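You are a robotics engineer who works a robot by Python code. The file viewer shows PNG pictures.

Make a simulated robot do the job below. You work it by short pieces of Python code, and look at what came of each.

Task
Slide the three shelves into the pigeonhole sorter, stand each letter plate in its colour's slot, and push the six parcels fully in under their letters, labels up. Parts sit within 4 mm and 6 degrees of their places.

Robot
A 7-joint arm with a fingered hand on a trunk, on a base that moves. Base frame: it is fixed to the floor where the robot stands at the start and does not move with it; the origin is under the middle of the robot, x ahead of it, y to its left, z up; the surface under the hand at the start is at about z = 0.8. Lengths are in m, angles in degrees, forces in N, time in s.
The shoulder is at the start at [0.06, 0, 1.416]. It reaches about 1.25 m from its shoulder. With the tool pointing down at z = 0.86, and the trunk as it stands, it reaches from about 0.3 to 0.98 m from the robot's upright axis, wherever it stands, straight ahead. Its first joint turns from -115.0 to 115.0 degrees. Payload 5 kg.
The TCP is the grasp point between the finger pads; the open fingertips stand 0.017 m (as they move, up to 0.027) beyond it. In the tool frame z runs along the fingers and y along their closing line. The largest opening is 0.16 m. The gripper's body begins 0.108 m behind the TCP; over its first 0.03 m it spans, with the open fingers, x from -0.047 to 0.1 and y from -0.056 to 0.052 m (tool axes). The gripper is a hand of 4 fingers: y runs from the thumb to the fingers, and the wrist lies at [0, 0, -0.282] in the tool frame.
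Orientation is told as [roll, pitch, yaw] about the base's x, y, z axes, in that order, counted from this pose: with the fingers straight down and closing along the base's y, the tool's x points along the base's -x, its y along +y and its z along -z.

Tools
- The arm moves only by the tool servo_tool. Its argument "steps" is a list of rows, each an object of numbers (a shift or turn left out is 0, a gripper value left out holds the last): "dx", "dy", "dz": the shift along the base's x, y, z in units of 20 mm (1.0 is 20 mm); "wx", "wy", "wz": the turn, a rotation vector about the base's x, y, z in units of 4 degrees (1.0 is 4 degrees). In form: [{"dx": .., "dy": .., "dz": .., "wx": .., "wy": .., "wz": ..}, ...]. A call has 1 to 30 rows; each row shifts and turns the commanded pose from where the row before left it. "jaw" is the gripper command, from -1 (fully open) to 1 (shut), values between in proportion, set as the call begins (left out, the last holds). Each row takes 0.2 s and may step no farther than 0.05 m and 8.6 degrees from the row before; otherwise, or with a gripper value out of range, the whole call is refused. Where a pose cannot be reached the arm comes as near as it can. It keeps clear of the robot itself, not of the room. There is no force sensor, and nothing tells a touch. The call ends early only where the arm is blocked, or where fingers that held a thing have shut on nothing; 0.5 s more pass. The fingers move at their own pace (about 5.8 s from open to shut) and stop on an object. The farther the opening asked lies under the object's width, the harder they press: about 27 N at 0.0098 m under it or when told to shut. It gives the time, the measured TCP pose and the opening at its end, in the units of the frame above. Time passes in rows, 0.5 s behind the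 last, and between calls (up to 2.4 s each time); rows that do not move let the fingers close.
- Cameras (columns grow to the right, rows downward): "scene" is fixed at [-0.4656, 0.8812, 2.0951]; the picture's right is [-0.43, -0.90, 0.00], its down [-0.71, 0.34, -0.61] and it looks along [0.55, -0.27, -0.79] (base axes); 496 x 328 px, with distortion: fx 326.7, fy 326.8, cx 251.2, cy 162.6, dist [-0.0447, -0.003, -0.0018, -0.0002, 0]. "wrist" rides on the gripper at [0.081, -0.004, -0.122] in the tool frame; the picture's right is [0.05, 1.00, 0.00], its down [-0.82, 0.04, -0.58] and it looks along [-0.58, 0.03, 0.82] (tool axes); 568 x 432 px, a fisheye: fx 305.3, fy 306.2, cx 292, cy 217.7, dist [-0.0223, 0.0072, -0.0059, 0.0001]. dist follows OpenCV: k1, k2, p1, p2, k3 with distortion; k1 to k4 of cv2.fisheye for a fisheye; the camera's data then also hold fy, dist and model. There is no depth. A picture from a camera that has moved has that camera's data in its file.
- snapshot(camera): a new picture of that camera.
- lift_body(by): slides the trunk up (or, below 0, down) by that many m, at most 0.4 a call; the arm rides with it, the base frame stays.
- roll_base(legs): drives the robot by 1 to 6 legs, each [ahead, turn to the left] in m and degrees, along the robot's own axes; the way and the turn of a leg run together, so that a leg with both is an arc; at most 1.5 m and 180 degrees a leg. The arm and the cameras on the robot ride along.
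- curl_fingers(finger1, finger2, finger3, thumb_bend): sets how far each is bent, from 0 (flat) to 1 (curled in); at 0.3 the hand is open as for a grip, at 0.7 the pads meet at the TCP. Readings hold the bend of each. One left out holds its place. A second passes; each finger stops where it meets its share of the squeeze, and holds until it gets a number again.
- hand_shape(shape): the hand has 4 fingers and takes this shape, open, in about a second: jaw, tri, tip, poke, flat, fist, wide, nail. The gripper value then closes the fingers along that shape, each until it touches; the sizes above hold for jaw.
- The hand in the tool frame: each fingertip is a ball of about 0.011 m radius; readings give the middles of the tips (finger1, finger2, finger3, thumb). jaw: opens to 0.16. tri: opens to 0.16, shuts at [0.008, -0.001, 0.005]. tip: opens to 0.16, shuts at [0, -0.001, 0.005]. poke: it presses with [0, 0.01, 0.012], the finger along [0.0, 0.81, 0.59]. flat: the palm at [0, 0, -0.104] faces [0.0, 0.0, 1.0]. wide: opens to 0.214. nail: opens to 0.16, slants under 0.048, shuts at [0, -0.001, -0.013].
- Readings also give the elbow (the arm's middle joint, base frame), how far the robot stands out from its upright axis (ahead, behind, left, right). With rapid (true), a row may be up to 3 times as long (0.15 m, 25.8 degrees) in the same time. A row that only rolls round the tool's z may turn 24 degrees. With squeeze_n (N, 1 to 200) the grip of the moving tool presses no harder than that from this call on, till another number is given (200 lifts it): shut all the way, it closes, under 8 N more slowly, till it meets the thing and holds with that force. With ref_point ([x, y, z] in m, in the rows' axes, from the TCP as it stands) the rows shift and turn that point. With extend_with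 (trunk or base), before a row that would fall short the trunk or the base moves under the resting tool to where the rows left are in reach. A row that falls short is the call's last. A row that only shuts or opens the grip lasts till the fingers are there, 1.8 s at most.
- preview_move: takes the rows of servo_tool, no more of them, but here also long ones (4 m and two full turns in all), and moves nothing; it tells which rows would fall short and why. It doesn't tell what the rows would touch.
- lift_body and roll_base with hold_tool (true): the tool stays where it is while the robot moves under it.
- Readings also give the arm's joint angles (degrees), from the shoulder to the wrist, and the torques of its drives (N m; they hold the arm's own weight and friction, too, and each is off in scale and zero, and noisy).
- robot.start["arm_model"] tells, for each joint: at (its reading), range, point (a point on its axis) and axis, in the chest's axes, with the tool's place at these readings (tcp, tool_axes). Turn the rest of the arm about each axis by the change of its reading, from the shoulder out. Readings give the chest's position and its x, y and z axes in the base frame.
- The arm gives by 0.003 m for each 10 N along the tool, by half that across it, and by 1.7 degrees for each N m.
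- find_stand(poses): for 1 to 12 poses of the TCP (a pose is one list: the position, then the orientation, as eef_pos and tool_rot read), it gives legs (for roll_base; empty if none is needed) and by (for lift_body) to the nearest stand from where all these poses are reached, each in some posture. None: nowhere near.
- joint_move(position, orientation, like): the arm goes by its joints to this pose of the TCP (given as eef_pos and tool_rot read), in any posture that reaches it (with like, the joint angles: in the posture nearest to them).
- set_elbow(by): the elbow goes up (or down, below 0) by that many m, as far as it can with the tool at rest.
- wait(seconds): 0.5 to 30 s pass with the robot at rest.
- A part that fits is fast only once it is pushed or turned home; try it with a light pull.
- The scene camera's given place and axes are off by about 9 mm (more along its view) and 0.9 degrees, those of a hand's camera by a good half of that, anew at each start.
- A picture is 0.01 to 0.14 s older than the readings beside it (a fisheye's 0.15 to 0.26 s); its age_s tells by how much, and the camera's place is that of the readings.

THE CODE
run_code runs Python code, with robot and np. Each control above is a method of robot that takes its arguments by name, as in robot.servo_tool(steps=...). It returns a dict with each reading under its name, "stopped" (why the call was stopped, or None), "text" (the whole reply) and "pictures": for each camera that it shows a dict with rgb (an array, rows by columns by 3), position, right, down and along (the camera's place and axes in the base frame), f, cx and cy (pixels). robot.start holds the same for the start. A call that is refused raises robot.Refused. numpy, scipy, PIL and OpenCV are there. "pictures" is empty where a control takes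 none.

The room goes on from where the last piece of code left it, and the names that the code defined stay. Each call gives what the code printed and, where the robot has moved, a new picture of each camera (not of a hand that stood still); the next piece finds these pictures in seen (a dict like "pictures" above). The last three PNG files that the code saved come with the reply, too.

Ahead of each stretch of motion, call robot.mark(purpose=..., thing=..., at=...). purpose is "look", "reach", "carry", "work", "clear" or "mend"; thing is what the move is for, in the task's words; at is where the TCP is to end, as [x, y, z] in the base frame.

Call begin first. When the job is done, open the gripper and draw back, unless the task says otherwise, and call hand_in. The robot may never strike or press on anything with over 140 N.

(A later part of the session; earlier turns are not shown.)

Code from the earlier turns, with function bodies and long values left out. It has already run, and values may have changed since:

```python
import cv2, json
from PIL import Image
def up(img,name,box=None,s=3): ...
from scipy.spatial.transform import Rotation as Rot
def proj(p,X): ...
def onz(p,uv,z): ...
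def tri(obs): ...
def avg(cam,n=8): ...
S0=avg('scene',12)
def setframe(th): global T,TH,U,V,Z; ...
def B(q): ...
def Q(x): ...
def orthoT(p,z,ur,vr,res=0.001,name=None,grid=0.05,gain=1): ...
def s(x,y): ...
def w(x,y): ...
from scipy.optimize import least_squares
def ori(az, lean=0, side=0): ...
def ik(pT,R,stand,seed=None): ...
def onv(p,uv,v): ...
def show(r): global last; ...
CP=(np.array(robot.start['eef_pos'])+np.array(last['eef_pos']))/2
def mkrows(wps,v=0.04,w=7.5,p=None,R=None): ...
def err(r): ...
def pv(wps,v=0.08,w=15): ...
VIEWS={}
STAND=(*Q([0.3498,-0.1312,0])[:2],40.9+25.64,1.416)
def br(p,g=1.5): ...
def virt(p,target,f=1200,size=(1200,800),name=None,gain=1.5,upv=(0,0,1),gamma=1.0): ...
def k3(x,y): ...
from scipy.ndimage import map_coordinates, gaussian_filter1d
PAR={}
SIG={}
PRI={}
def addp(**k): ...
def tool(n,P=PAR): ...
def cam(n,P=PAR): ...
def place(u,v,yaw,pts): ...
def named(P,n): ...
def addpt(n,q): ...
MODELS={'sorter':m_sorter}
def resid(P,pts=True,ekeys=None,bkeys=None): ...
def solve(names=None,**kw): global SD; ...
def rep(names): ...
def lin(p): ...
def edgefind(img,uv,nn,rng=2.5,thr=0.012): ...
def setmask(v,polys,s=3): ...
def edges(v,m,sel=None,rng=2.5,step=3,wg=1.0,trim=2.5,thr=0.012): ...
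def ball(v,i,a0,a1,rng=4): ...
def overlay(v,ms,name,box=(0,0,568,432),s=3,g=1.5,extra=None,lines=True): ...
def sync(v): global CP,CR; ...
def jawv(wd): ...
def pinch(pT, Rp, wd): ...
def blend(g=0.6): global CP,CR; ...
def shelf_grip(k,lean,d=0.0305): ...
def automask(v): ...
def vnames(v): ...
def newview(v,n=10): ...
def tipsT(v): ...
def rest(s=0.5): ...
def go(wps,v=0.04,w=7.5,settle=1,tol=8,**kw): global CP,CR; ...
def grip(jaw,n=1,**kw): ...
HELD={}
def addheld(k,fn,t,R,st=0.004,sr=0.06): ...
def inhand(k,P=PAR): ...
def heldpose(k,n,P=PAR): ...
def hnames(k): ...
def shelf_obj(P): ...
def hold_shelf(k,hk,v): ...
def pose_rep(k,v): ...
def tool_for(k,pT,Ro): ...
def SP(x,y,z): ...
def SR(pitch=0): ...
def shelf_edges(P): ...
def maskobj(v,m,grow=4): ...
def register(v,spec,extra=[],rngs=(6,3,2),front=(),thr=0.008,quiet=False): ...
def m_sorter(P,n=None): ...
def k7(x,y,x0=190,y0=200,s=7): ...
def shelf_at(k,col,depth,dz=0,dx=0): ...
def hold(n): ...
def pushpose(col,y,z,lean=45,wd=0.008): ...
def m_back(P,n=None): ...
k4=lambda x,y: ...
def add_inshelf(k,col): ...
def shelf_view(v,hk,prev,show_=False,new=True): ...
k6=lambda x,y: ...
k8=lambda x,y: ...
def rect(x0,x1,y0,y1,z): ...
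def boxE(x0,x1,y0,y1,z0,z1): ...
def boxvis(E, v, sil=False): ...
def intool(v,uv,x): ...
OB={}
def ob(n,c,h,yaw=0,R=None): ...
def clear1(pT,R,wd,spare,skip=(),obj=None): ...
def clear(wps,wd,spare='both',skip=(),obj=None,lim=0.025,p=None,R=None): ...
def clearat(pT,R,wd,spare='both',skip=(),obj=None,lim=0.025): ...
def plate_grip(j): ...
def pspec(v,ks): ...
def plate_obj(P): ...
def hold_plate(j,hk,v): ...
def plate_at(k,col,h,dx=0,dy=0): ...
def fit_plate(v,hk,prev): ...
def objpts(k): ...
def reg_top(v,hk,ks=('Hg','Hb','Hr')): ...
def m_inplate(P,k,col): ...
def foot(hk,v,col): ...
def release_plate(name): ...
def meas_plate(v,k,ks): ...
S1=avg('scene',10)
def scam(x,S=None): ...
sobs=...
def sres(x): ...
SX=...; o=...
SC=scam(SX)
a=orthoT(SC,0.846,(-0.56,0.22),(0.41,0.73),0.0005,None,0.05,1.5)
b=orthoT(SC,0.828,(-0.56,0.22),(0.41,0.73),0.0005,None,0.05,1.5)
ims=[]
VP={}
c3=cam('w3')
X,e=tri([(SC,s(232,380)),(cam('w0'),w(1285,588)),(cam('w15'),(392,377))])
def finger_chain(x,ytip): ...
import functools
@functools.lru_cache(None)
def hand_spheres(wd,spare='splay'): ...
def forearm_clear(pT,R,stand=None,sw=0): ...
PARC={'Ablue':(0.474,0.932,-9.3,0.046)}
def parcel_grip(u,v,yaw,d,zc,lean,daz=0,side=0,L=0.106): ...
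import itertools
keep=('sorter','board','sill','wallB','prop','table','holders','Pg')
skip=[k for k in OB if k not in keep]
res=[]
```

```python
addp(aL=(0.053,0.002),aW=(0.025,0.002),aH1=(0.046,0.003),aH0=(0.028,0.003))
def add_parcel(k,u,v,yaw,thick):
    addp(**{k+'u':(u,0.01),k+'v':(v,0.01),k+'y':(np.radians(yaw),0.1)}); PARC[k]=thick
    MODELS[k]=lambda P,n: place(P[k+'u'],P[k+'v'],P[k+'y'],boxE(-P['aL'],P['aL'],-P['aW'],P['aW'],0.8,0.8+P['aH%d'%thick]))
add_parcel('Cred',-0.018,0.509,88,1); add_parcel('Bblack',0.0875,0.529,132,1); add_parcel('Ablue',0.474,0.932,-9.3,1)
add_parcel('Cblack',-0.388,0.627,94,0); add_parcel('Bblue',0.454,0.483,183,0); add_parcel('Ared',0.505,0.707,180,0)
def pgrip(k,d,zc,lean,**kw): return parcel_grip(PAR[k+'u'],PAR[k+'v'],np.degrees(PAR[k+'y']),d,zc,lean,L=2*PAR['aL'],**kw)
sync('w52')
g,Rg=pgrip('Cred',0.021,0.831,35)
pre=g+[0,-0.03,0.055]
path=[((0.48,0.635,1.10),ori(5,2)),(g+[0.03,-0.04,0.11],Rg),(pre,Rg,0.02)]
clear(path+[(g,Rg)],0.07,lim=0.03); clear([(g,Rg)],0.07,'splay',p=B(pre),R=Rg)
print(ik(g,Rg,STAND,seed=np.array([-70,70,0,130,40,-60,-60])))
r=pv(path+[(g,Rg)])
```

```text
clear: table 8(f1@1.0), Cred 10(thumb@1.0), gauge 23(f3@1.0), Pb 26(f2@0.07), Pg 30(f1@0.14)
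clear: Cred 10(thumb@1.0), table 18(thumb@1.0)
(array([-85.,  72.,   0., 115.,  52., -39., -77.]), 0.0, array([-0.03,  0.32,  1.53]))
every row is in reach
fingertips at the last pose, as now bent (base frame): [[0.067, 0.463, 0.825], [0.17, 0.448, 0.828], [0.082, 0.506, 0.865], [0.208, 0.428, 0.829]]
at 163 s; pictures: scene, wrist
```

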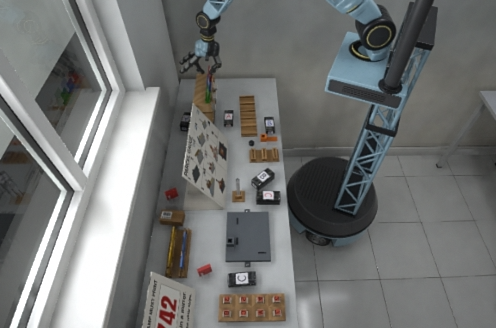

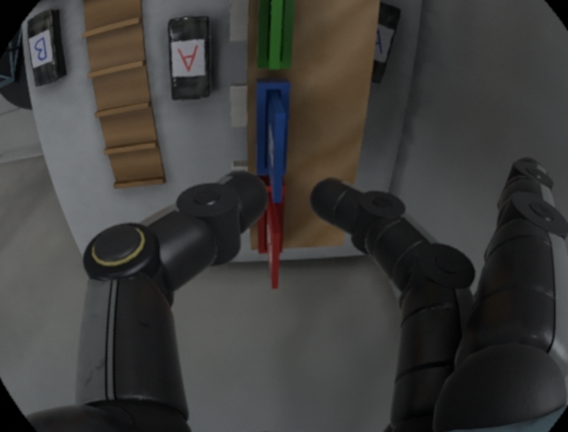

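```python
robot.mark(purpose='reach',thing='thick parcel C',at=B(g).tolist())
p1=[((0.50,0.64,1.10),ori(12,3,10)),((0.40,0.53,1.0),ori(65,25,8))]
assert clear(p1+path[1:],0.07,lim=0.03)>0.01
r=go(p1,v=0.04,settle=0,jaw=jawv(0.07))
assert r['joint angles'][5]<0
r=go(path[1:],v=0.045,settle=3)
def fit_parcel(v,k,extra=[],rngs=(14,8,4,2.5),others=()):
    for rg in rngs:
        for kk in (k,)+tuple(others): edges(v,kk,sel=boxvis(MODELS[kk](PAR,v),v,True),rng=rg,trim=5,thr=0.02,wg=0.6)
        solve([kk+c for kk in (k,)+tuple(others) for c in 'uvy']+extra,pts=False,ekeys=[(v,kk) for kk in (k,)+tuple(others)],bkeys=[])
    print(k,round(PAR[k+'u'],4),round(PAR[k+'v'],4),round(np.degrees(PAR[k+'y']),1)); rep(extra)
newview('w53'); fit_parcel('w53','Cred',['aL','aW','aH1'])
overlay('w53',['Cred','Bblack'],'a.png',(130,100,420,330),4,g=2)
S2=avg('scene',6); up(np.clip(S2['rgbf']*1.3,0,255).astype(np.uint8),'b.png',(240,140,350,240),7)
```

```text
clear: Pb 29(f2@0.06)
t 166.5 stop None tcpT [0.3999 0.5273 0.9942] rot [8.8, -24.4, 36.0] w 0.0689 q [-25.0, 50.5, 1.0, 146.6, 7.4, -42.9, -68.0]
   err mm [-0.1 -2.7 -5.8] deg [-0.31  0.15  0.35] tq [-2.61, -34.88, 1.32, 0.61, 0.05, -0.92, 0.47]
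t 167.2 stop None tcpT [0.3683 0.5224 0.9862] rot [8.1, -25.3, 37.8] w 0.0689 q [-30.3, 52.2, 2.0, 146.6, 12.2, -45.1, -68.1]
!! err [387.7  78.3  96.1] [ -8.04   7.93 -21.19]
time_s: 167.2
eef_pos: [0.5581, 0.3116, 0.9862]
tool_rot: [8.1, -25.3, 37.8]
grip_width: 0.0689
shape: tip
bend: [0.05, 0.53, 0.01, 0.53]
fingertips: [[0.0298, 0.119, -0.0086], [0.0, 0.0447, 0.0055], [-0.0294, 0.1257, -0.0154], [-0.0001, -0.0476, 0.0043]]
joint angles: [-30.3, 52.2, 2.0, 146.6, 12.2, -45.1, -68.1]
joint torques: [-1.86, -35.72, 3.13, 3.14, -0.17, -1.06, 0.62]
elbow: [0.5308, 0.3069, 1.6884]
out of reach, approached as far as the arm can: row 1 (row 1: joint 4 at its end (1 is at the shoulder); short by 0.012 m and 1.0 degrees)
joints allow a turn about the tool's z of: [260.0, -200.0]
trunk travel left (down, up): [-0.772, 0.218]
robot x, y, heading: [0.3548, -0.1333, 40.7]
stands out: [0.514, 0.31, 0.418, 0.35]
chest position: [0.3523, -0.1307, 1.4171]
chest axes: [[0.7564, 0.6541, 0.0], [-0.6541, 0.7564, -0.0002], [-0.0001, 0.0002, 1.0]]
Traceback (most recent call last):
  File "code79", line 7, in <module>
    r=go(path[1:],v=0.045,settle=3)
  File "code22", line 13, in go
    show(r); print('!! err',e[0].round(1),e[1].round(2)); print(r['text']); raise RuntimeError('stopped')
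                                                                            ^^^^^^^^^^^^^^^^^^^^^^^^^^^^^
RuntimeError: stopped
at 167 s; pictures: scene, wrist
```

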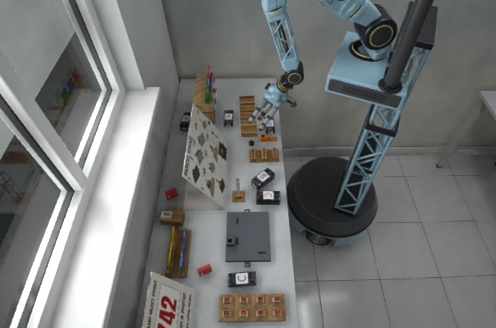

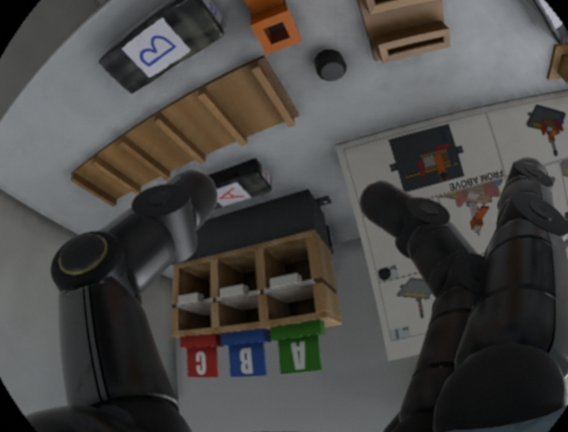

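```python
blend(1.0)
def reach(wps,p=None,R=None):
    _,poses=mkrows([w_[:2] for w_ in wps],0.02,5,p,R); o=[forearm_clear(Q(p_),R_) for p_,R_ in poses]
    Ls=[x[1] for x in o]; f={k:min(x[0][k] for x in o) for k in OB}
    print('reach %.3f..%.3f'%(min(Ls),max(Ls)),'forearm',{k:round(1000*x) for k,x in f.items() if x<0.06}); return min(Ls)
newview('w53a')
g,Rg=pgrip('Cred',0.021,0.831,35); pre=g+[0,-0.03,0.055]
path=[((0.27,0.55,0.96),ori(72,25,5)),(g+[0.03,-0.03,0.10],Rg),(pre,Rg,0.02)]
assert clear(path,0.07,lim=0.04)>0.01 and reach(path)>0.277
robot.mark(purpose='reach',thing='thick parcel C',at=B(g).tolist())
r=go(path,v=0.04,settle=3,tol=20)
def fit_parcel(v,k,extra=[],rngs=(14,8,4,2.5),others=()):
    for rg in rngs:
        for kk in (k,)+tuple(others): edges(v,kk,sel=boxvis(MODELS[kk](PAR,v),v,True),rng=rg,trim=5,thr=0.02,wg=0.6)
        solve([kk+c for kk in (k,)+tuple(others) for c in 'uvy']+extra,pts=False,ekeys=[(v,kk) for kk in (k,)+tuple(others)],bkeys=[])
    print(k,round(PAR[k+'u'],4),round(PAR[k+'v'],4),round(np.degrees(PAR[k+'y']),1)); rep(extra)
newview('w53'); fit_parcel('w53','Cred',['aL','aW','aH1'])
overlay('w53',['Cred','Bblack'],'a.png',(130,100,420,330),4,g=2)
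S2=avg('scene',6); up(np.clip(S2['rgbf']*1.3,0,255).astype(np.uint8),'b.png',(240,140,350,240),7)
```

```text
clear: Cred 34(thumb@1.0)
reach 0.361..0.499 forearm {}
t 170.7 stop None tcpT [-0.0229  0.4461  0.8956] rot [1.8, -35.1, 62.2] w 0.0693 q [-79.5, 65.6, 9.0, 121.5, 57.4, -45.7, -85.2]
   err mm [-3.5  2.   5.5] deg [ 0.11  0.2  -0.02] tq [-1.59, -41.73, 4.89, -2.72, -0.2, -1.38, 0.63]
rms 2.292 76
rms 1.672 78
rms 0.713 63
rms 0.414 70
Cred -0.0182 0.5194 87.2
aL 0.0532(1.2); aW 0.0264(0.2); aH1 0.0380(1.1)
at 171 s; pictures: scene, wrist, a.png, b.png
```

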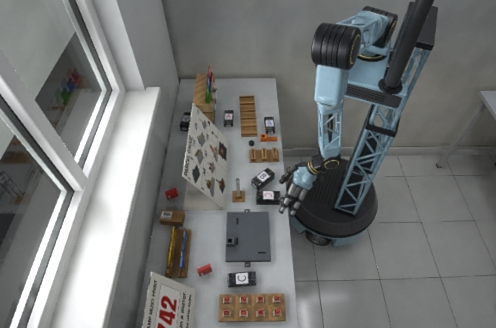

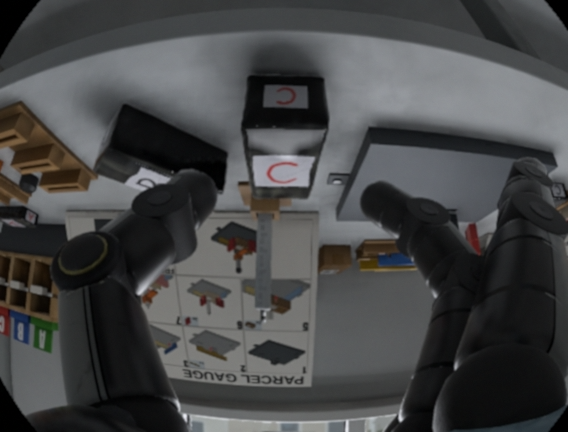

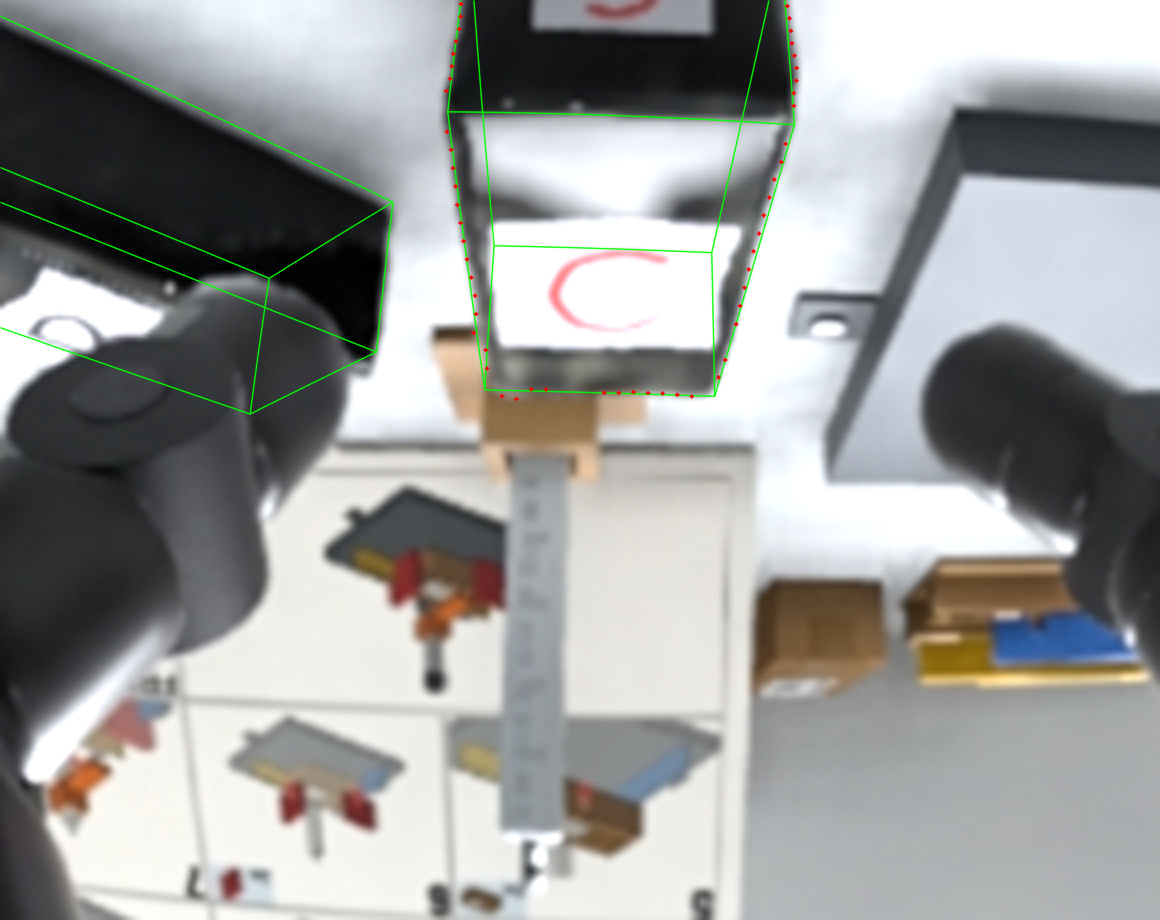

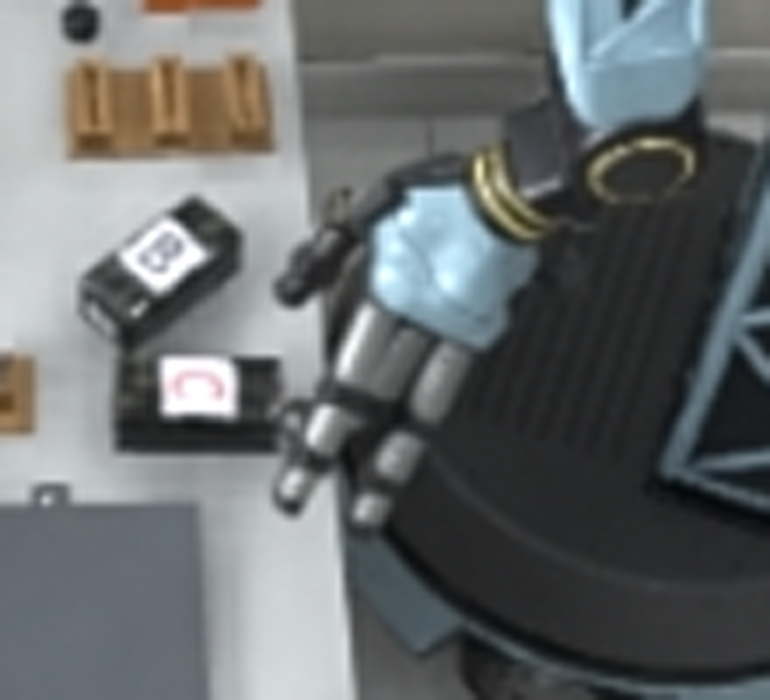

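```python
c=cam('w53'); print(Q(onz(c,[(248,75),(323,77.5),(284,32),(150,44),(450,55)],0.8)))
PAR['Credv']=0.509; PAR['aH1']=0.046; PAR['aW']=0.025
fit_parcel('w53','Cred',['aL','aW','aH1'],rngs=(8,5,3,2.5),others=['Bblack']); rep(['Bblacku','Bblackv','Bblacky'])
overlay('w53',['Cred','Bblack'],'a.png',(80,50,360,220),4,g=2)
```

```text
[[ 0.004   0.4569  0.8   ]
 [-0.0452  0.4587  0.8   ]
 [-0.0195  0.4214  0.8   ]
 [ 0.0622  0.422   0.8   ]
 [-0.1241  0.4243  0.8   ]]
rms 1.171 133
rms 0.93 125
rms 0.48 125
rms 0.413 132
Cred -0.0184 0.5111 87.4
aL 0.0532(0.4); aW 0.0252(0.2); aH1 0.0418(0.5)
Bblacku 0.0871(0.4); Bblackv 0.5312(0.7); Bblacky 2.2857(16.3)
at 171 s; pictures: a.png
```

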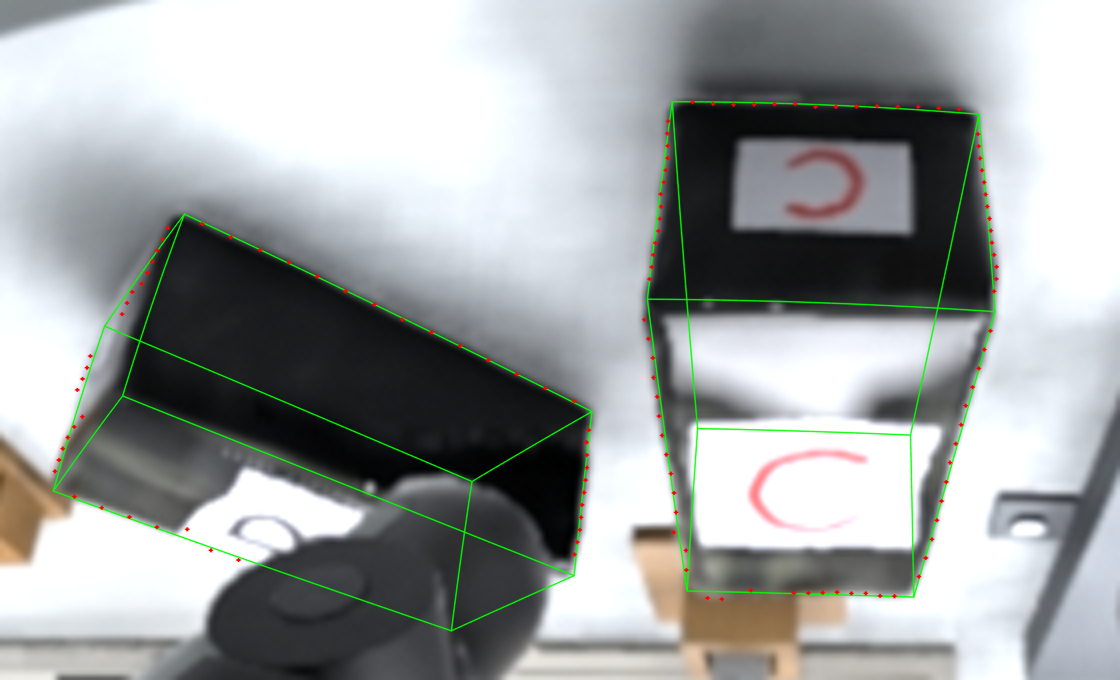

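```python
sync('w53')
g,Rg=pgrip('Cred',0.021,0.830,35)
r=go([(g+[0,-0.010,0.025],Rg,0.015),(g,Rg,0.009)],settle=2,jaw=jawv(0.064))
assert np.abs(err(r)[0]).max()<4.5
r=grip(1.0,1,squeeze_n=25)
def parcel_obj1(P): return np.array(boxE(-P['aW'],P['aW'],-0.021,2*P['aL']-0.021,-0.03,P['aH1']-0.03))
def parcel_obj0(P): return np.array(boxE(-P['aW'],P['aW'],-0.021,2*P['aL']-0.021,-0.02,P['aH0']-0.02))
def hold_parcel(k,hk,v):
    t,R=tool(v); th=PARC[k]; o=place(PAR[k+'u'],PAR[k+'v'],PAR[k+'y'],(0.021-PAR['aL'],0,0.83 if th else 0.82)); Ro=T@Rot.from_euler('z',PAR[k+'y']-np.pi/2).as_matrix()
    addheld(hk,parcel_obj1 if th else parcel_obj0,R.T@(o-t),R.T@Ro,st=0.002,sr=0.05)
def fit_held(v,hk,prev=None,rngs=(10,6,3,2.5),sr=0.06,sel=None):
    if prev: addheld(hk,HELD[prev][0],*inhand(prev),st=0.001,sr=sr); SIG[hk+'T1']=0.002
    for rg in rngs:
        edges(v,hk,sel=boxvis(MODELS[hk](PAR,v),v,True) if sel is None else sel,rng=rg,trim=5,thr=0.01,wg=0.6); solve(hnames(hk),pts=False,ekeys=[(v,hk)],bkeys=[])
    pose_rep(hk,v)
newview('w54'); hold_parcel('Cred','h54','w54'); fit_held('w54','h54')
```

```text
t 172.4 stop None tcpT [-0.0199  0.4763  0.8339] rot [1.8, -35.1, 61.7] w 0.0638 q [-77.8, 72.8, 7.1, 114.9, 53.8, -45.1, -84.1]
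   err mm [ 0.3  0.2 -0.2] deg [0.11 0.2  0.1 ] tq [-2.02, -44.65, 3.4, -1.25, -0.23, -1.54, 0.29]
t 174.0 stop stopped in row 1: the held thing left the tool; the commanded pose is now the measured one tcpT [-0.0198  0.4764  0.8339] rot [1.8, -35.1, 61.7] w 0.0199 q [-77.8, 72.8, 7.1, 114.9, 53.8, -45.1, -84.0]
   tips [[0.03, 0.1126, -0.0045], [-0.0001, 0.0039, -0.0025], [-0.0301, 0.1113, -0.0042], [-0.0004, -0.0156, -0.0005]]
rms 2.462 24
rms 1.056 24
rms 0.545 20
rms 0.497 20
h54 pos [-0.0167  0.4797  0.8289] rot xyz [-2.95  0.29 -0.89] in-hand shift [-0.1 -3.2  1.3] [-2.95  0.25  1.73]
at 175 s; pictures: scene, wrist
```

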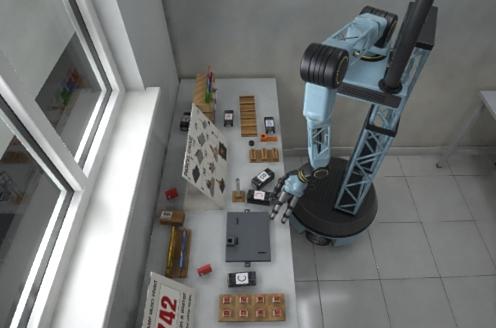

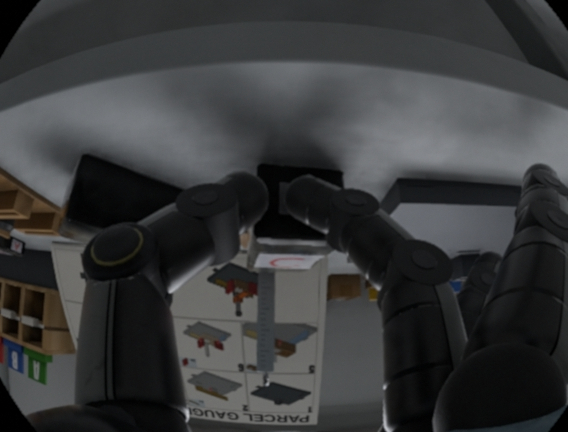

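```python
print(r['text'])
S3=avg('scene',8)
a=cv2.resize(np.clip(S0['rgbf']*1.3,0,255).astype(np.uint8)[155:225,215:300],None,fx=8,fy=8,interpolation=cv2.INTER_CUBIC); b=cv2.resize(np.clip(S3['rgbf']*1.3,0,255).astype(np.uint8)[155:225,215:300],None,fx=8,fy=8,interpolation=cv2.INTER_CUBIC)
Image.fromarray(np.hstack([a,b])).save('a.png')
orthoT(scam(SX,S3),0.843,(-0.15,0.2),(0.42,0.70),0.0004,'b.png',0.02,1.5)
newview('w55'); up(br(VIEWS['w55'],2.2),'c.png',(180,130,400,300),5)
```

```text
time_s: 174.0
eef_pos: [0.1883, 0.438, 0.8339]
tool_rot: [1.8, -35.1, 61.7]
grip_width: 0.0199
shape: tip
bend: [0.12, 0.74, 0.12, 0.65]
fingertips: [[0.03, 0.1126, -0.0045], [-0.0001, 0.0039, -0.0025], [-0.0301, 0.1113, -0.0042], [-0.0004, -0.0156, -0.0005]]
joint angles: [-77.8, 72.8, 7.1, 114.9, 53.8, -45.1, -84.0]
joint torques: [-3.98, -42.72, 3.35, -1.52, 0.04, -1.58, 0.35]
elbow: [0.1601, 0.3353, 1.5229]
joints allow a turn about the tool's z of: [240.0, -80.0]
trunk travel left (down, up): [-0.772, 0.218]
robot x, y, heading: [0.3548, -0.1333, 40.7]
stands out: [0.31, 0.31, 0.666, 0.35]
chest position: [0.3514, -0.1311, 1.4171]
chest axes: [[0.7562, 0.6543, 0.0], [-0.6543, 0.7562, -0.0004], [-0.0002, 0.0003, 1.0]]
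stopped in row 1: the held thing left the tool; the commanded pose is now the measured one
at 175 s; pictures: a.png, b.png, c.png
```

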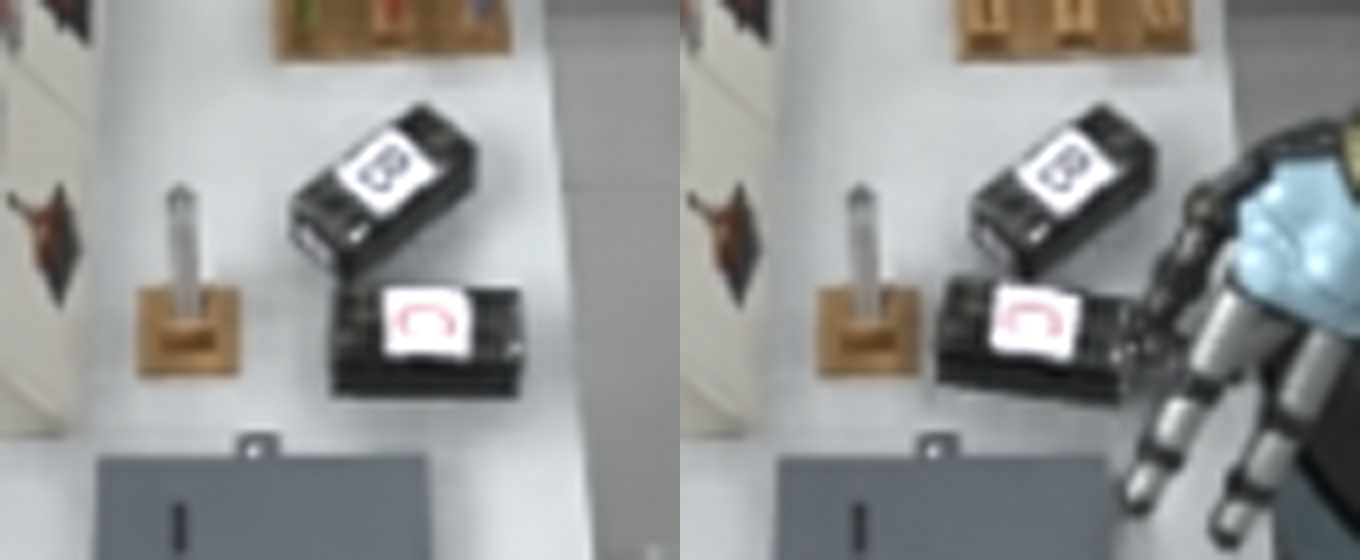

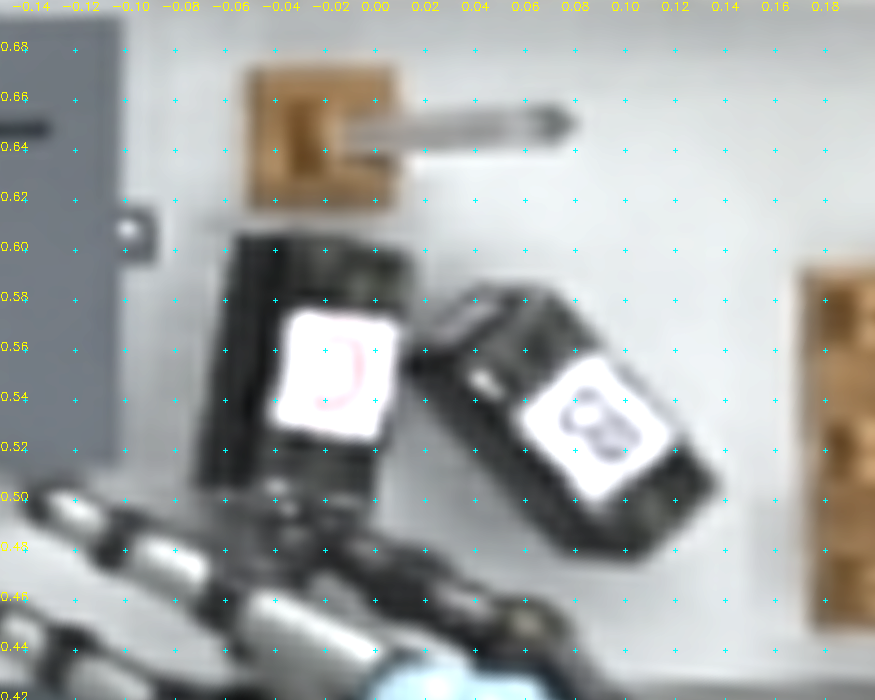

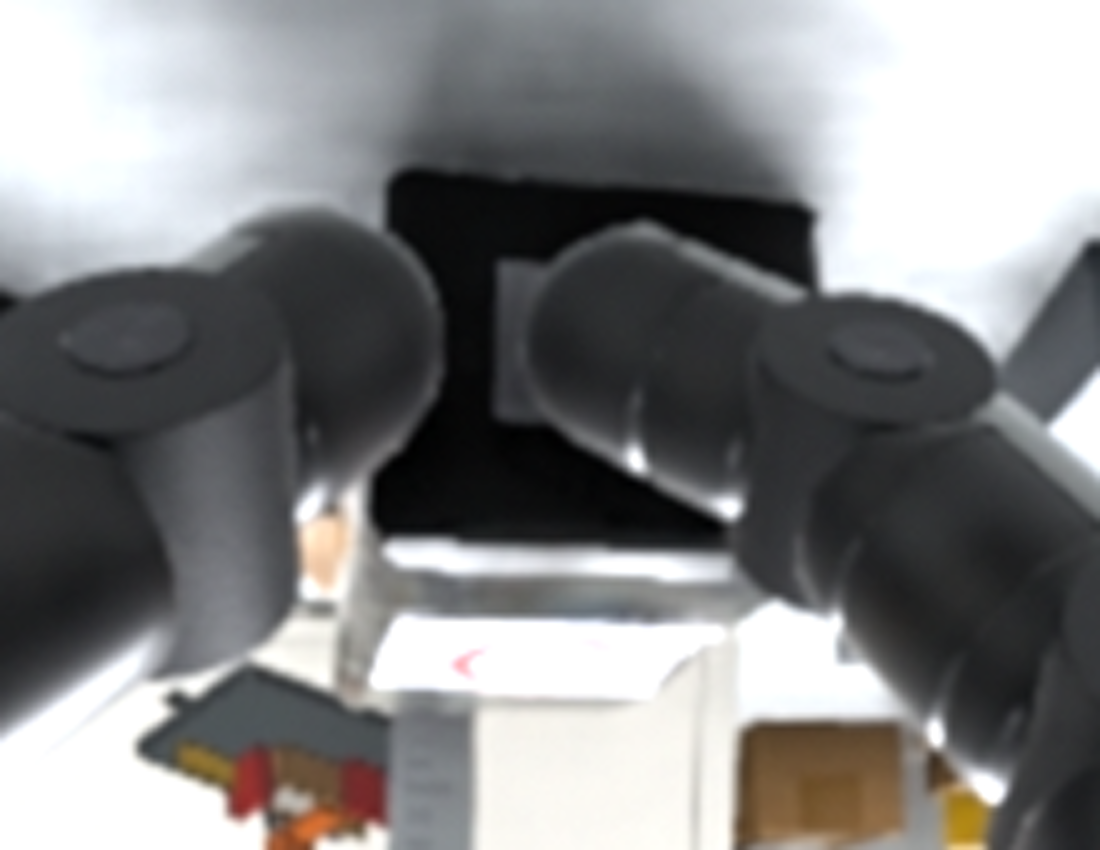

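```python
blend(1.0)
add_parcel('Cred',-0.0157,0.550,81,1)
fit_parcel('w55','Cred',rngs=(6,4,2.5))
c=cam('w53'); k4b=lambda x,y:k7(x,y,130,100,4)
a=Q(onz(c,[k4b(955,108)],0.8)); print(a,onv(c,[k4b(962,174)],a[0,1]))
gz=onv(c,[k4b(962,174)],a[0,1])[0,2]
ob('gauge',(a[0,0]-0.112,a[0,1]+0.092,(0.8+gz)/2),(0.112,0.092,(gz-0.8)/2))
def obp(k): ob(k,(PAR[k+'u'],PAR[k+'v'],0.8+PAR['aH%d'%PARC[k]]/2),(0.053,0.025,PAR['aH%d'%PARC[k]]/2),np.degrees(PAR[k+'y']))
obp('Cred'); obp('Bblack')
for ln in (20,25,30,35):
    g,Rg=pgrip('Cred',0.027,0.829,ln)
    for sp in ('splay',0.112,'hold'): print(ln,sp,end=' '); clearat(g,Rg,0.064,sp,lim=0.02)
overlay('w55',['Cred'],'a.png',(180,130,400,300),4,g=2)
a=orthoT(cam('w24'),0.828,(0.44,0.57),(0.665,0.75),0.00018,None,0.02,3.0); b=orthoT(cam('w29'),0.828,(0.44,0.57),(0.665,0.75),0.00018,None,0.02,3.0)
Image.fromarray(np.hstack([a,b])).save('b.png')
```

```text
rms 1.2 46
rms 0.878 45
rms 0.665 39
Cred -0.0175 0.5531 80.4

[[-0.088   0.5112  0.8   ]] [[-0.0873  0.5112  0.8163]]
20 splay clear: Cred 7(thumb@1.0), gauge 13(f1@1.0), table 16(thumb@1.0), Bblack 19(thumb@1.0)
20 0.112 clear: gauge 5(f1@1.0), Cred 7(thumb@1.0), table 16(thumb@1.0), Bblack 19(thumb@1.0)
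20 hold clear: gauge -3(f1@1.0), Cred 7(thumb@1.0), table 13(f1@1.0), Bblack 19(thumb@1.0)
25 splay clear: Cred 7(thumb@1.0), gauge 10(f1@1.0), table 16(thumb@1.0), Bblack 19(thumb@1.0)
25 0.112 clear: gauge 2(f1@1.0), Cred 7(thumb@1.0), table 16(thumb@1.0), Bblack 19(thumb@1.0)
25 hold clear: gauge -6(f1@1.0), Cred 7(thumb@1.0), table 11(f1@1.0), Bblack 19(thumb@1.0)
30 splay clear: gauge 7(f1@1.0), Cred 7(thumb@1.0), table 16(thumb@1.0), Bblack 18(thumb@1.0)
30 0.112 clear: gauge -1(f1@1.0), Cred 7(thumb@1.0), table 16(f1@1.0), Bblack 18(thumb@1.0)
30 hold clear: gauge -8(f1@1.0), Cred 7(thumb@1.0), table 8(f1@1.0), Bblack 18(thumb@1.0)
35 splay clear: gauge 3(f1@1.0), Cred 7(thumb@1.0), table 16(thumb@1.0), Bblack 18(thumb@1.0)
35 0.112 clear: gauge -3(f1@1.0), Cred 7(thumb@1.0), table 13(f1@1.0), Bblack 18(thumb@1.0)
35 hold clear: gauge -11(f1@1.0), table 6(f1@1.0), Cred 7(thumb@1.0), Bblack 18(thumb@1.0)
at 175 s; pictures: a.png, b.png
```

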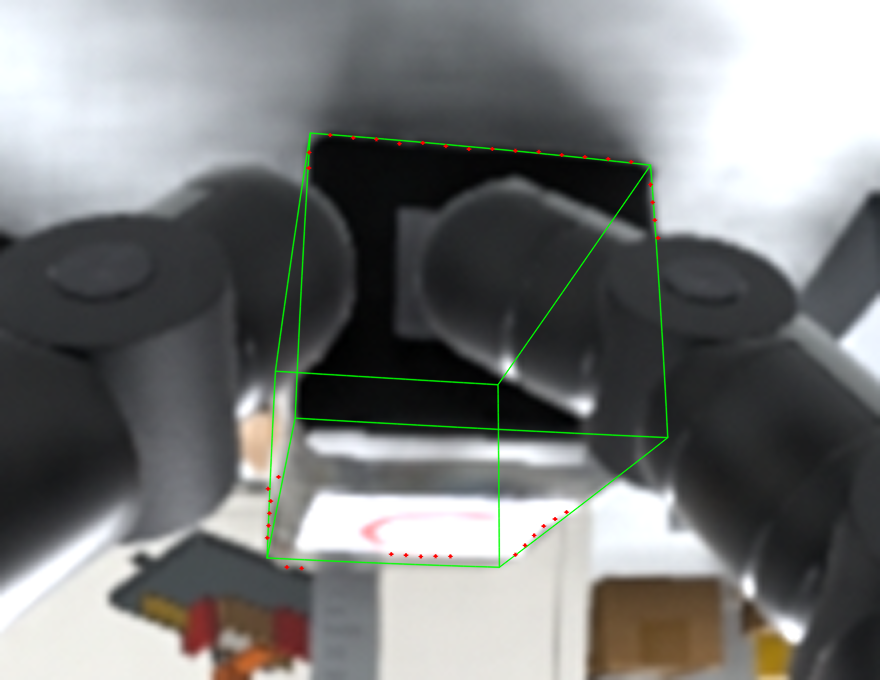

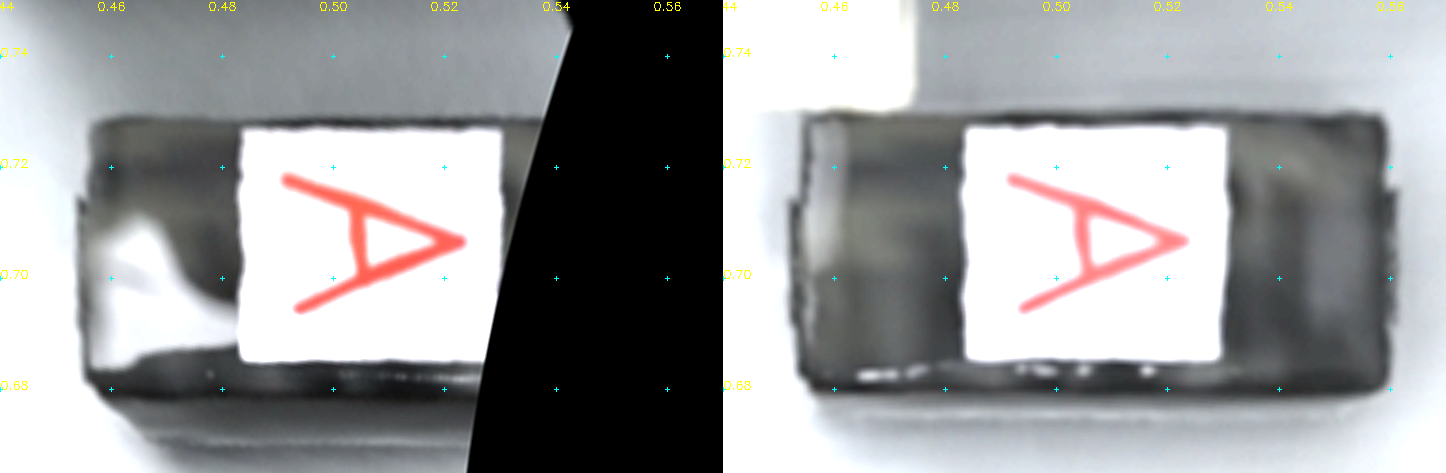

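```python
g,Rg=pgrip('Cred',0.027,0.826,28,side=3)
clearat(g,Rg,0.064,'splay'); clearat(g,Rg,0.045,0.112,skip=['Cred'])
robot.mark(purpose='mend',thing='thick parcel C',at=B(g).tolist())
fw=np.array([np.cos(PAR['Credy']),np.sin(PAR['Credy']),0])
a=g-0.046*fw+[0,0,0.006]
clear([(a,Rg)],0.01,'splay')
r=go([(a,Rg)],v=0.002,w=1.2,settle=1,jaw=jawv(0.064),squeeze_n=10); print(r['fingertips'])
assert r['grip_width']>0.061
newview('w56'); fit_parcel('w56','Cred',rngs=(6,4,2.5)); sync('w56')
g,Rg=pgrip('Cred',0.027,0.826,28,side=3)
r=go([(g,Rg)],v=0.012,settle=3); print(r['fingertips'])
newview('w57'); fit_parcel('w57','Cred',rngs=(6,4,2.5)); print(tipsT('w57'))
```

```text
clear: Cred 7(thumb@1.0), table 10(thumb@1.0), gauge 11(f1@1.0), Bblack 19(thumb@1.0)
clear: gauge 3(f1@1.0), table 11(thumb@1.0), Bblack 25(thumb@1.0)
clear: Cred 6(thumb@0.17), table 17(thumb@0.17)
t 177.2 stop None tcpT [-0.0291  0.4804  0.8364] rot [4.6, -28.0, 53.3] w 0.0629 q [-73.9, 70.7, 9.0, 113.3, 57.3, -37.6, -84.3]
   err mm [ 0.9  0.8 -0. ] deg [-0.02 -0.31  0.01] tq [-1.64, -43.2, 4.86, -1.92, -0.1, -1.22, 0.66]
[[0.0299, 0.125, -0.015], [-0.0004, 0.0419, 0.0065], [-0.0301, 0.1246, -0.0149], [0.0003, -0.0445, 0.004]]
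rms 1.459 72
rms 0.666 71
rms 0.394 75
Cred -0.0171 0.5526 79.4

t 178.7 stop None tcpT [-0.023   0.5239  0.8294] rot [5.2, -28.0, 52.1] w 0.0629 q [-71.3, 71.4, 7.1, 110.3, 55.9, -34.8, -85.6]
   err mm [-0.7 -0.6 -1. ] deg [0.09 0.21 0.01] tq [-2.47, -44.6, 3.46, -3.86, -0.17, -1.18, 0.45]
[[0.0299, 0.125, -0.015], [-0.0004, 0.0419, 0.0065], [-0.0301, 0.1246, -0.0149], [0.0003, -0.0445, 0.004]]
rms 1.12 67
rms 0.735 73
rms 0.634 71
Cred -0.0168 0.5527 79.7

[[-0.151   0.5123  0.8393]
 [-0.0635  0.5345  0.8281]
 [-0.1394  0.564   0.8674]
 [ 0.0212  0.5181  0.8231]]
at 179 s; pictures: scene, wrist
```

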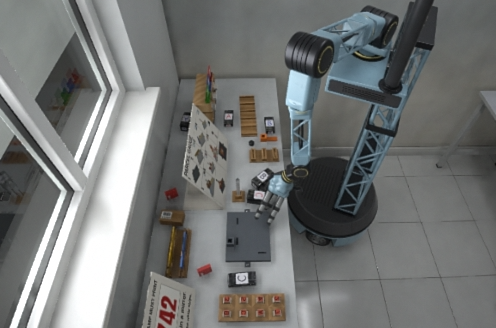

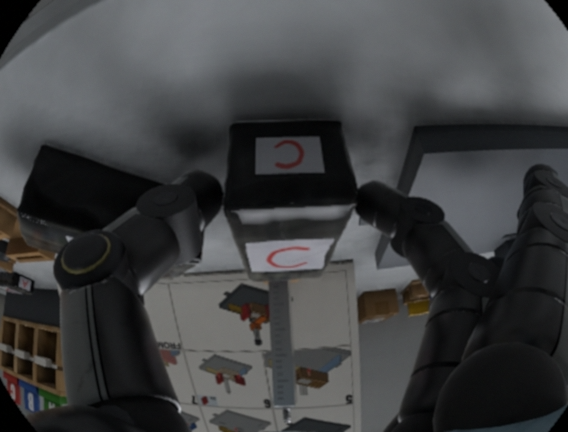

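```python
hold_parcel('Cred','h57','w57')
r=grip(jawv(0.042),1,squeeze_n=10); print(r['bend'])
newview('w58'); fit_held('w58','h58','h57')
overlay('w58',['h58'],'a.png',(130,100,450,300),3,g=2)
```

```text
t 180.0 stop None tcpT [-0.0228  0.5238  0.8291] rot [5.2, -28.0, 52.1] w 0.0496 q [-71.3, 71.4, 7.1, 110.3, 56.0, -34.8, -85.6]
   tips [[0.0299, 0.1135, -0.0053], [-0.0004, 0.0329, 0.0053], [-0.0295, 0.113, -0.0066], [0.0, -0.0381, 0.0046]]
[0.12, 0.58, 0.12, 0.57]
rms 1.458 67
rms 0.944 66
rms 0.723 61
rms 0.592 63
h58 pos [-0.0226  0.5207  0.8308] rot xyz [ -3.94  -1.23 -10.8 ] in-hand shift [-0.2  0.3 -1. ] [-3.94 -1.2  -0.55]
at 180 s; pictures: scene, wrist, a.png
```

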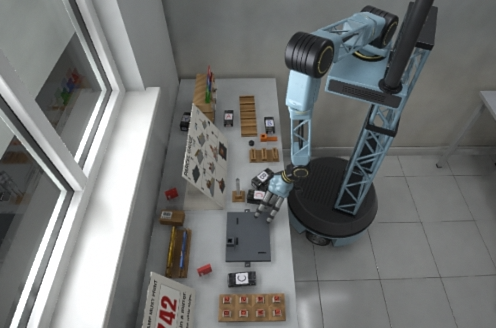

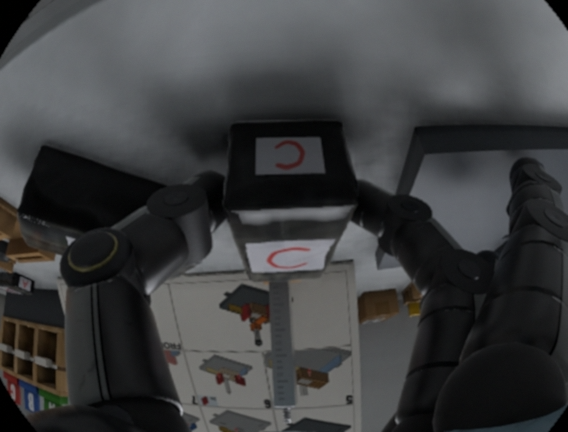

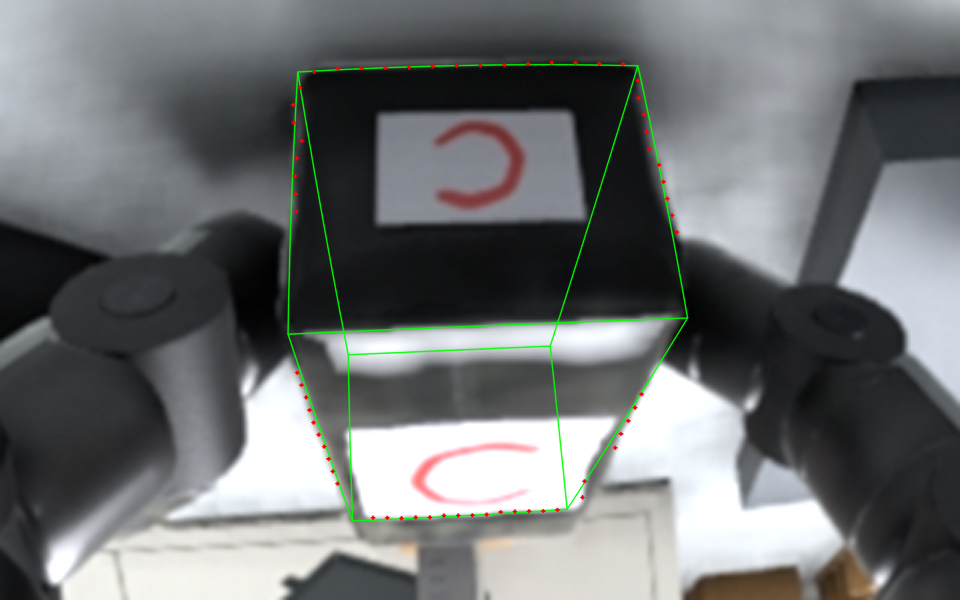

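```python
from scipy.ndimage import gaussian_filter
PAR['aH1']=PRI['aH1']=0.044
TEMPL={}
def gray(v,sg): return np.log(gaussian_filter(VIEWS[v]['rgbf'][...,1],sg)+25)
def make_templ(name,v,hk):
    E=HELD[hk][0](PAR).reshape(-1,3); lo,hi=E.min(0),E.max(0); ym=(lo[1]+hi[1])/2
    xs=np.linspace(-0.021,0.021,40)
    end=np.array([(x,lo[1],z) for x in xs for z in np.linspace(lo[2]+0.003,hi[2]-0.005,34)])
    top=np.array([(x,y,hi[2]) for x in xs*0.9 for y in np.linspace(ym-0.030,ym+0.033,40)])
    P_=np.r_[end,top]; t,R=heldpose(hk,v); uv=proj(cam(v),P_@R.T+t)
    TEMPL[name]=(P_,len(end),{sg:map_coordinates(gray(v,sg),[uv[:,1],uv[:,0]],order=1) for sg in (3,1)},hk)
def track(name,v,hk,prev=None):
    P_,ne,ref,h0=TEMPL[name]; prev=prev or h0; t0,R0_=inhand(prev); tt,RR=tool(v); c=cam(v); pc=np.array([0,0,0.005])
    def pose(x):
        Rr=Rot.from_rotvec(x[3:]).as_matrix(); return pc+Rr@(t0-pc)+x[:3],Rr@R0_
    def nz(a): return (a-a.mean())/(a.std()+1e-6)
    def res(x,sg,G):
        t,R=pose(x); uv=proj(c,(P_@R.T+t)@RR.T+tt); a=map_coordinates(G,[uv[:,1],uv[:,0]],order=1,mode='nearest'); b=ref[sg]
        return np.r_[(nz(a[:ne])-nz(b[:ne]))*0.5,(nz(a[ne:])-nz(b[ne:]))*0.5,x[:3]/0.003,x[3]/0.1,x[4]/1.0,x[5]/0.1]
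    G=gray(v,3); x=min([np.array([0,dy,0,0,np.radians(a),0]) for a in range(-60,61,2) for dy in (-0.004,0,0.004)],key=lambda x:(res(x,3,G)**2).sum())
    for sg in (3,1):
        G=gray(v,sg); sc=np.array([1e-3]*3+[2e-2]*3)
        o=least_squares(lambda y:res((y-100)*sc,sg,G),x/sc+100,diff_step=1e-3,loss='soft_l1',f_scale=0.3); x=(o.x-100)*sc
    addheld(hk,HELD[prev][0],*pose(x),st=0.001,sr=0.02)
    t,R=heldpose(hk,v)
    print(hk,'match rms %.2f'%np.sqrt((o.fun[:-6]**2).mean()*4),'in-hand change mm',(x[:3]*1000).round(1),'deg',np.degrees(x[3:]).round(1),'| pos',Q(t),'rot',Rot.from_matrix(T.T@R).as_euler('xyz',degrees=True).round(1))
make_templ('Cred','w57','h57'); track('Cred','w58','h58')
sync('w58')
robot.mark(purpose='carry',thing='thick parcel C',at=B(SP(PAR['pit'],-0.025,0.91)).tolist())
r=go([(Q(CP)+[0,0,0.008],None,0.008),(Q(CP)+[0,-0.006,0.03],None,0.012)],settle=3); print(r['fingertips'])
newview('w59'); track('Cred','w59','h59')
overlay('w59',['h59'],'a.png',(130,80,450,300),3,g=2)
```

```text
h58 match rms 0.05 in-hand change mm [ 0.1  0.2 -0.6] deg [-0.2 -0.   0.1] | pos [-0.0225  0.5206  0.8303] rot [  0.    0.2 -10.2]
t 181.4 stop None tcpT [-0.023   0.517   0.8574] rot [5.2, -27.9, 52.0] w 0.0496 q [-71.9, 67.9, 7.1, 113.1, 57.4, -34.3, -86.2]
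   err mm [-0.7 -0.9 -2.6] deg [-0.08  0.08 -0.1 ] tq [-3.08, -44.45, 5.0, -5.43, -0.19, -1.44, 0.61]
[[0.0302, 0.0948, 0.0045], [0.0, 0.0348, 0.0054], [-0.0296, 0.0939, 0.0039], [0.0, -0.0381, 0.0046]]
h59 match rms 0.14 in-hand change mm [-0.3  0.5 -0.5] deg [-0.1  3.4  0.2] | pos [-0.0228  0.5151  0.8593] rot [ -3.4   0.1 -10.1]
at 181 s; pictures: scene, wrist, a.png
```

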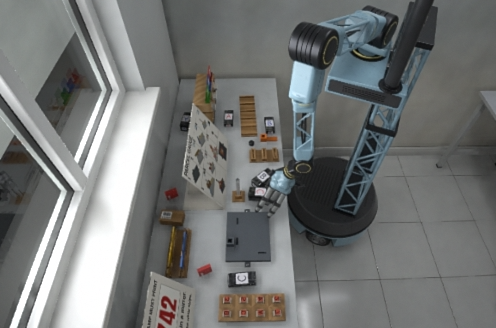

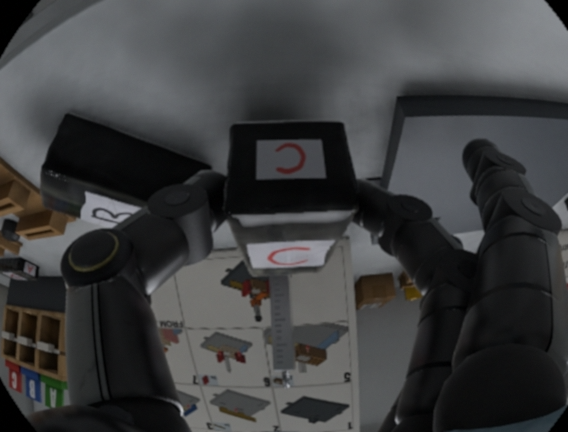

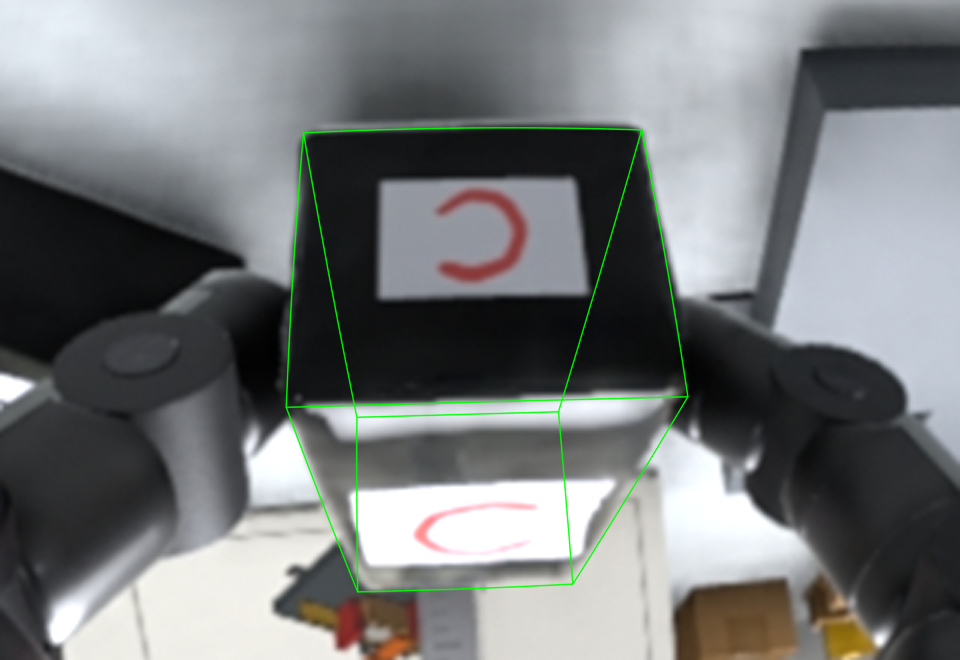

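```python
r=robot.curl_fingers(finger1=0.0,finger3=0.0); show(r); print(r['fingertips'],r['bend'])
newview('w60'); track('Cred','w60','h60','h59')
```

```text
t 182.4 stop None tcpT [-0.023   0.5171  0.8573] rot [5.2, -27.9, 52.0] w 0.136 q [-71.9, 68.0, 7.1, 113.1, 57.4, -34.3, -86.2]
[[0.03, 0.1103, -0.0041], [0.0, 0.0348, 0.0054], [-0.0302, 0.1101, -0.0046], [0.0, -0.0381, 0.0046]] [0.14, 0.58, 0.15, 0.57]
h60 match rms 0.14 in-hand change mm [ 0.  0. -0.] deg [ 0.  0. -0.] | pos [-0.0229  0.5152  0.8592] rot [ -3.4   0.1 -10.1]
at 182 s; pictures: scene, wrist
```

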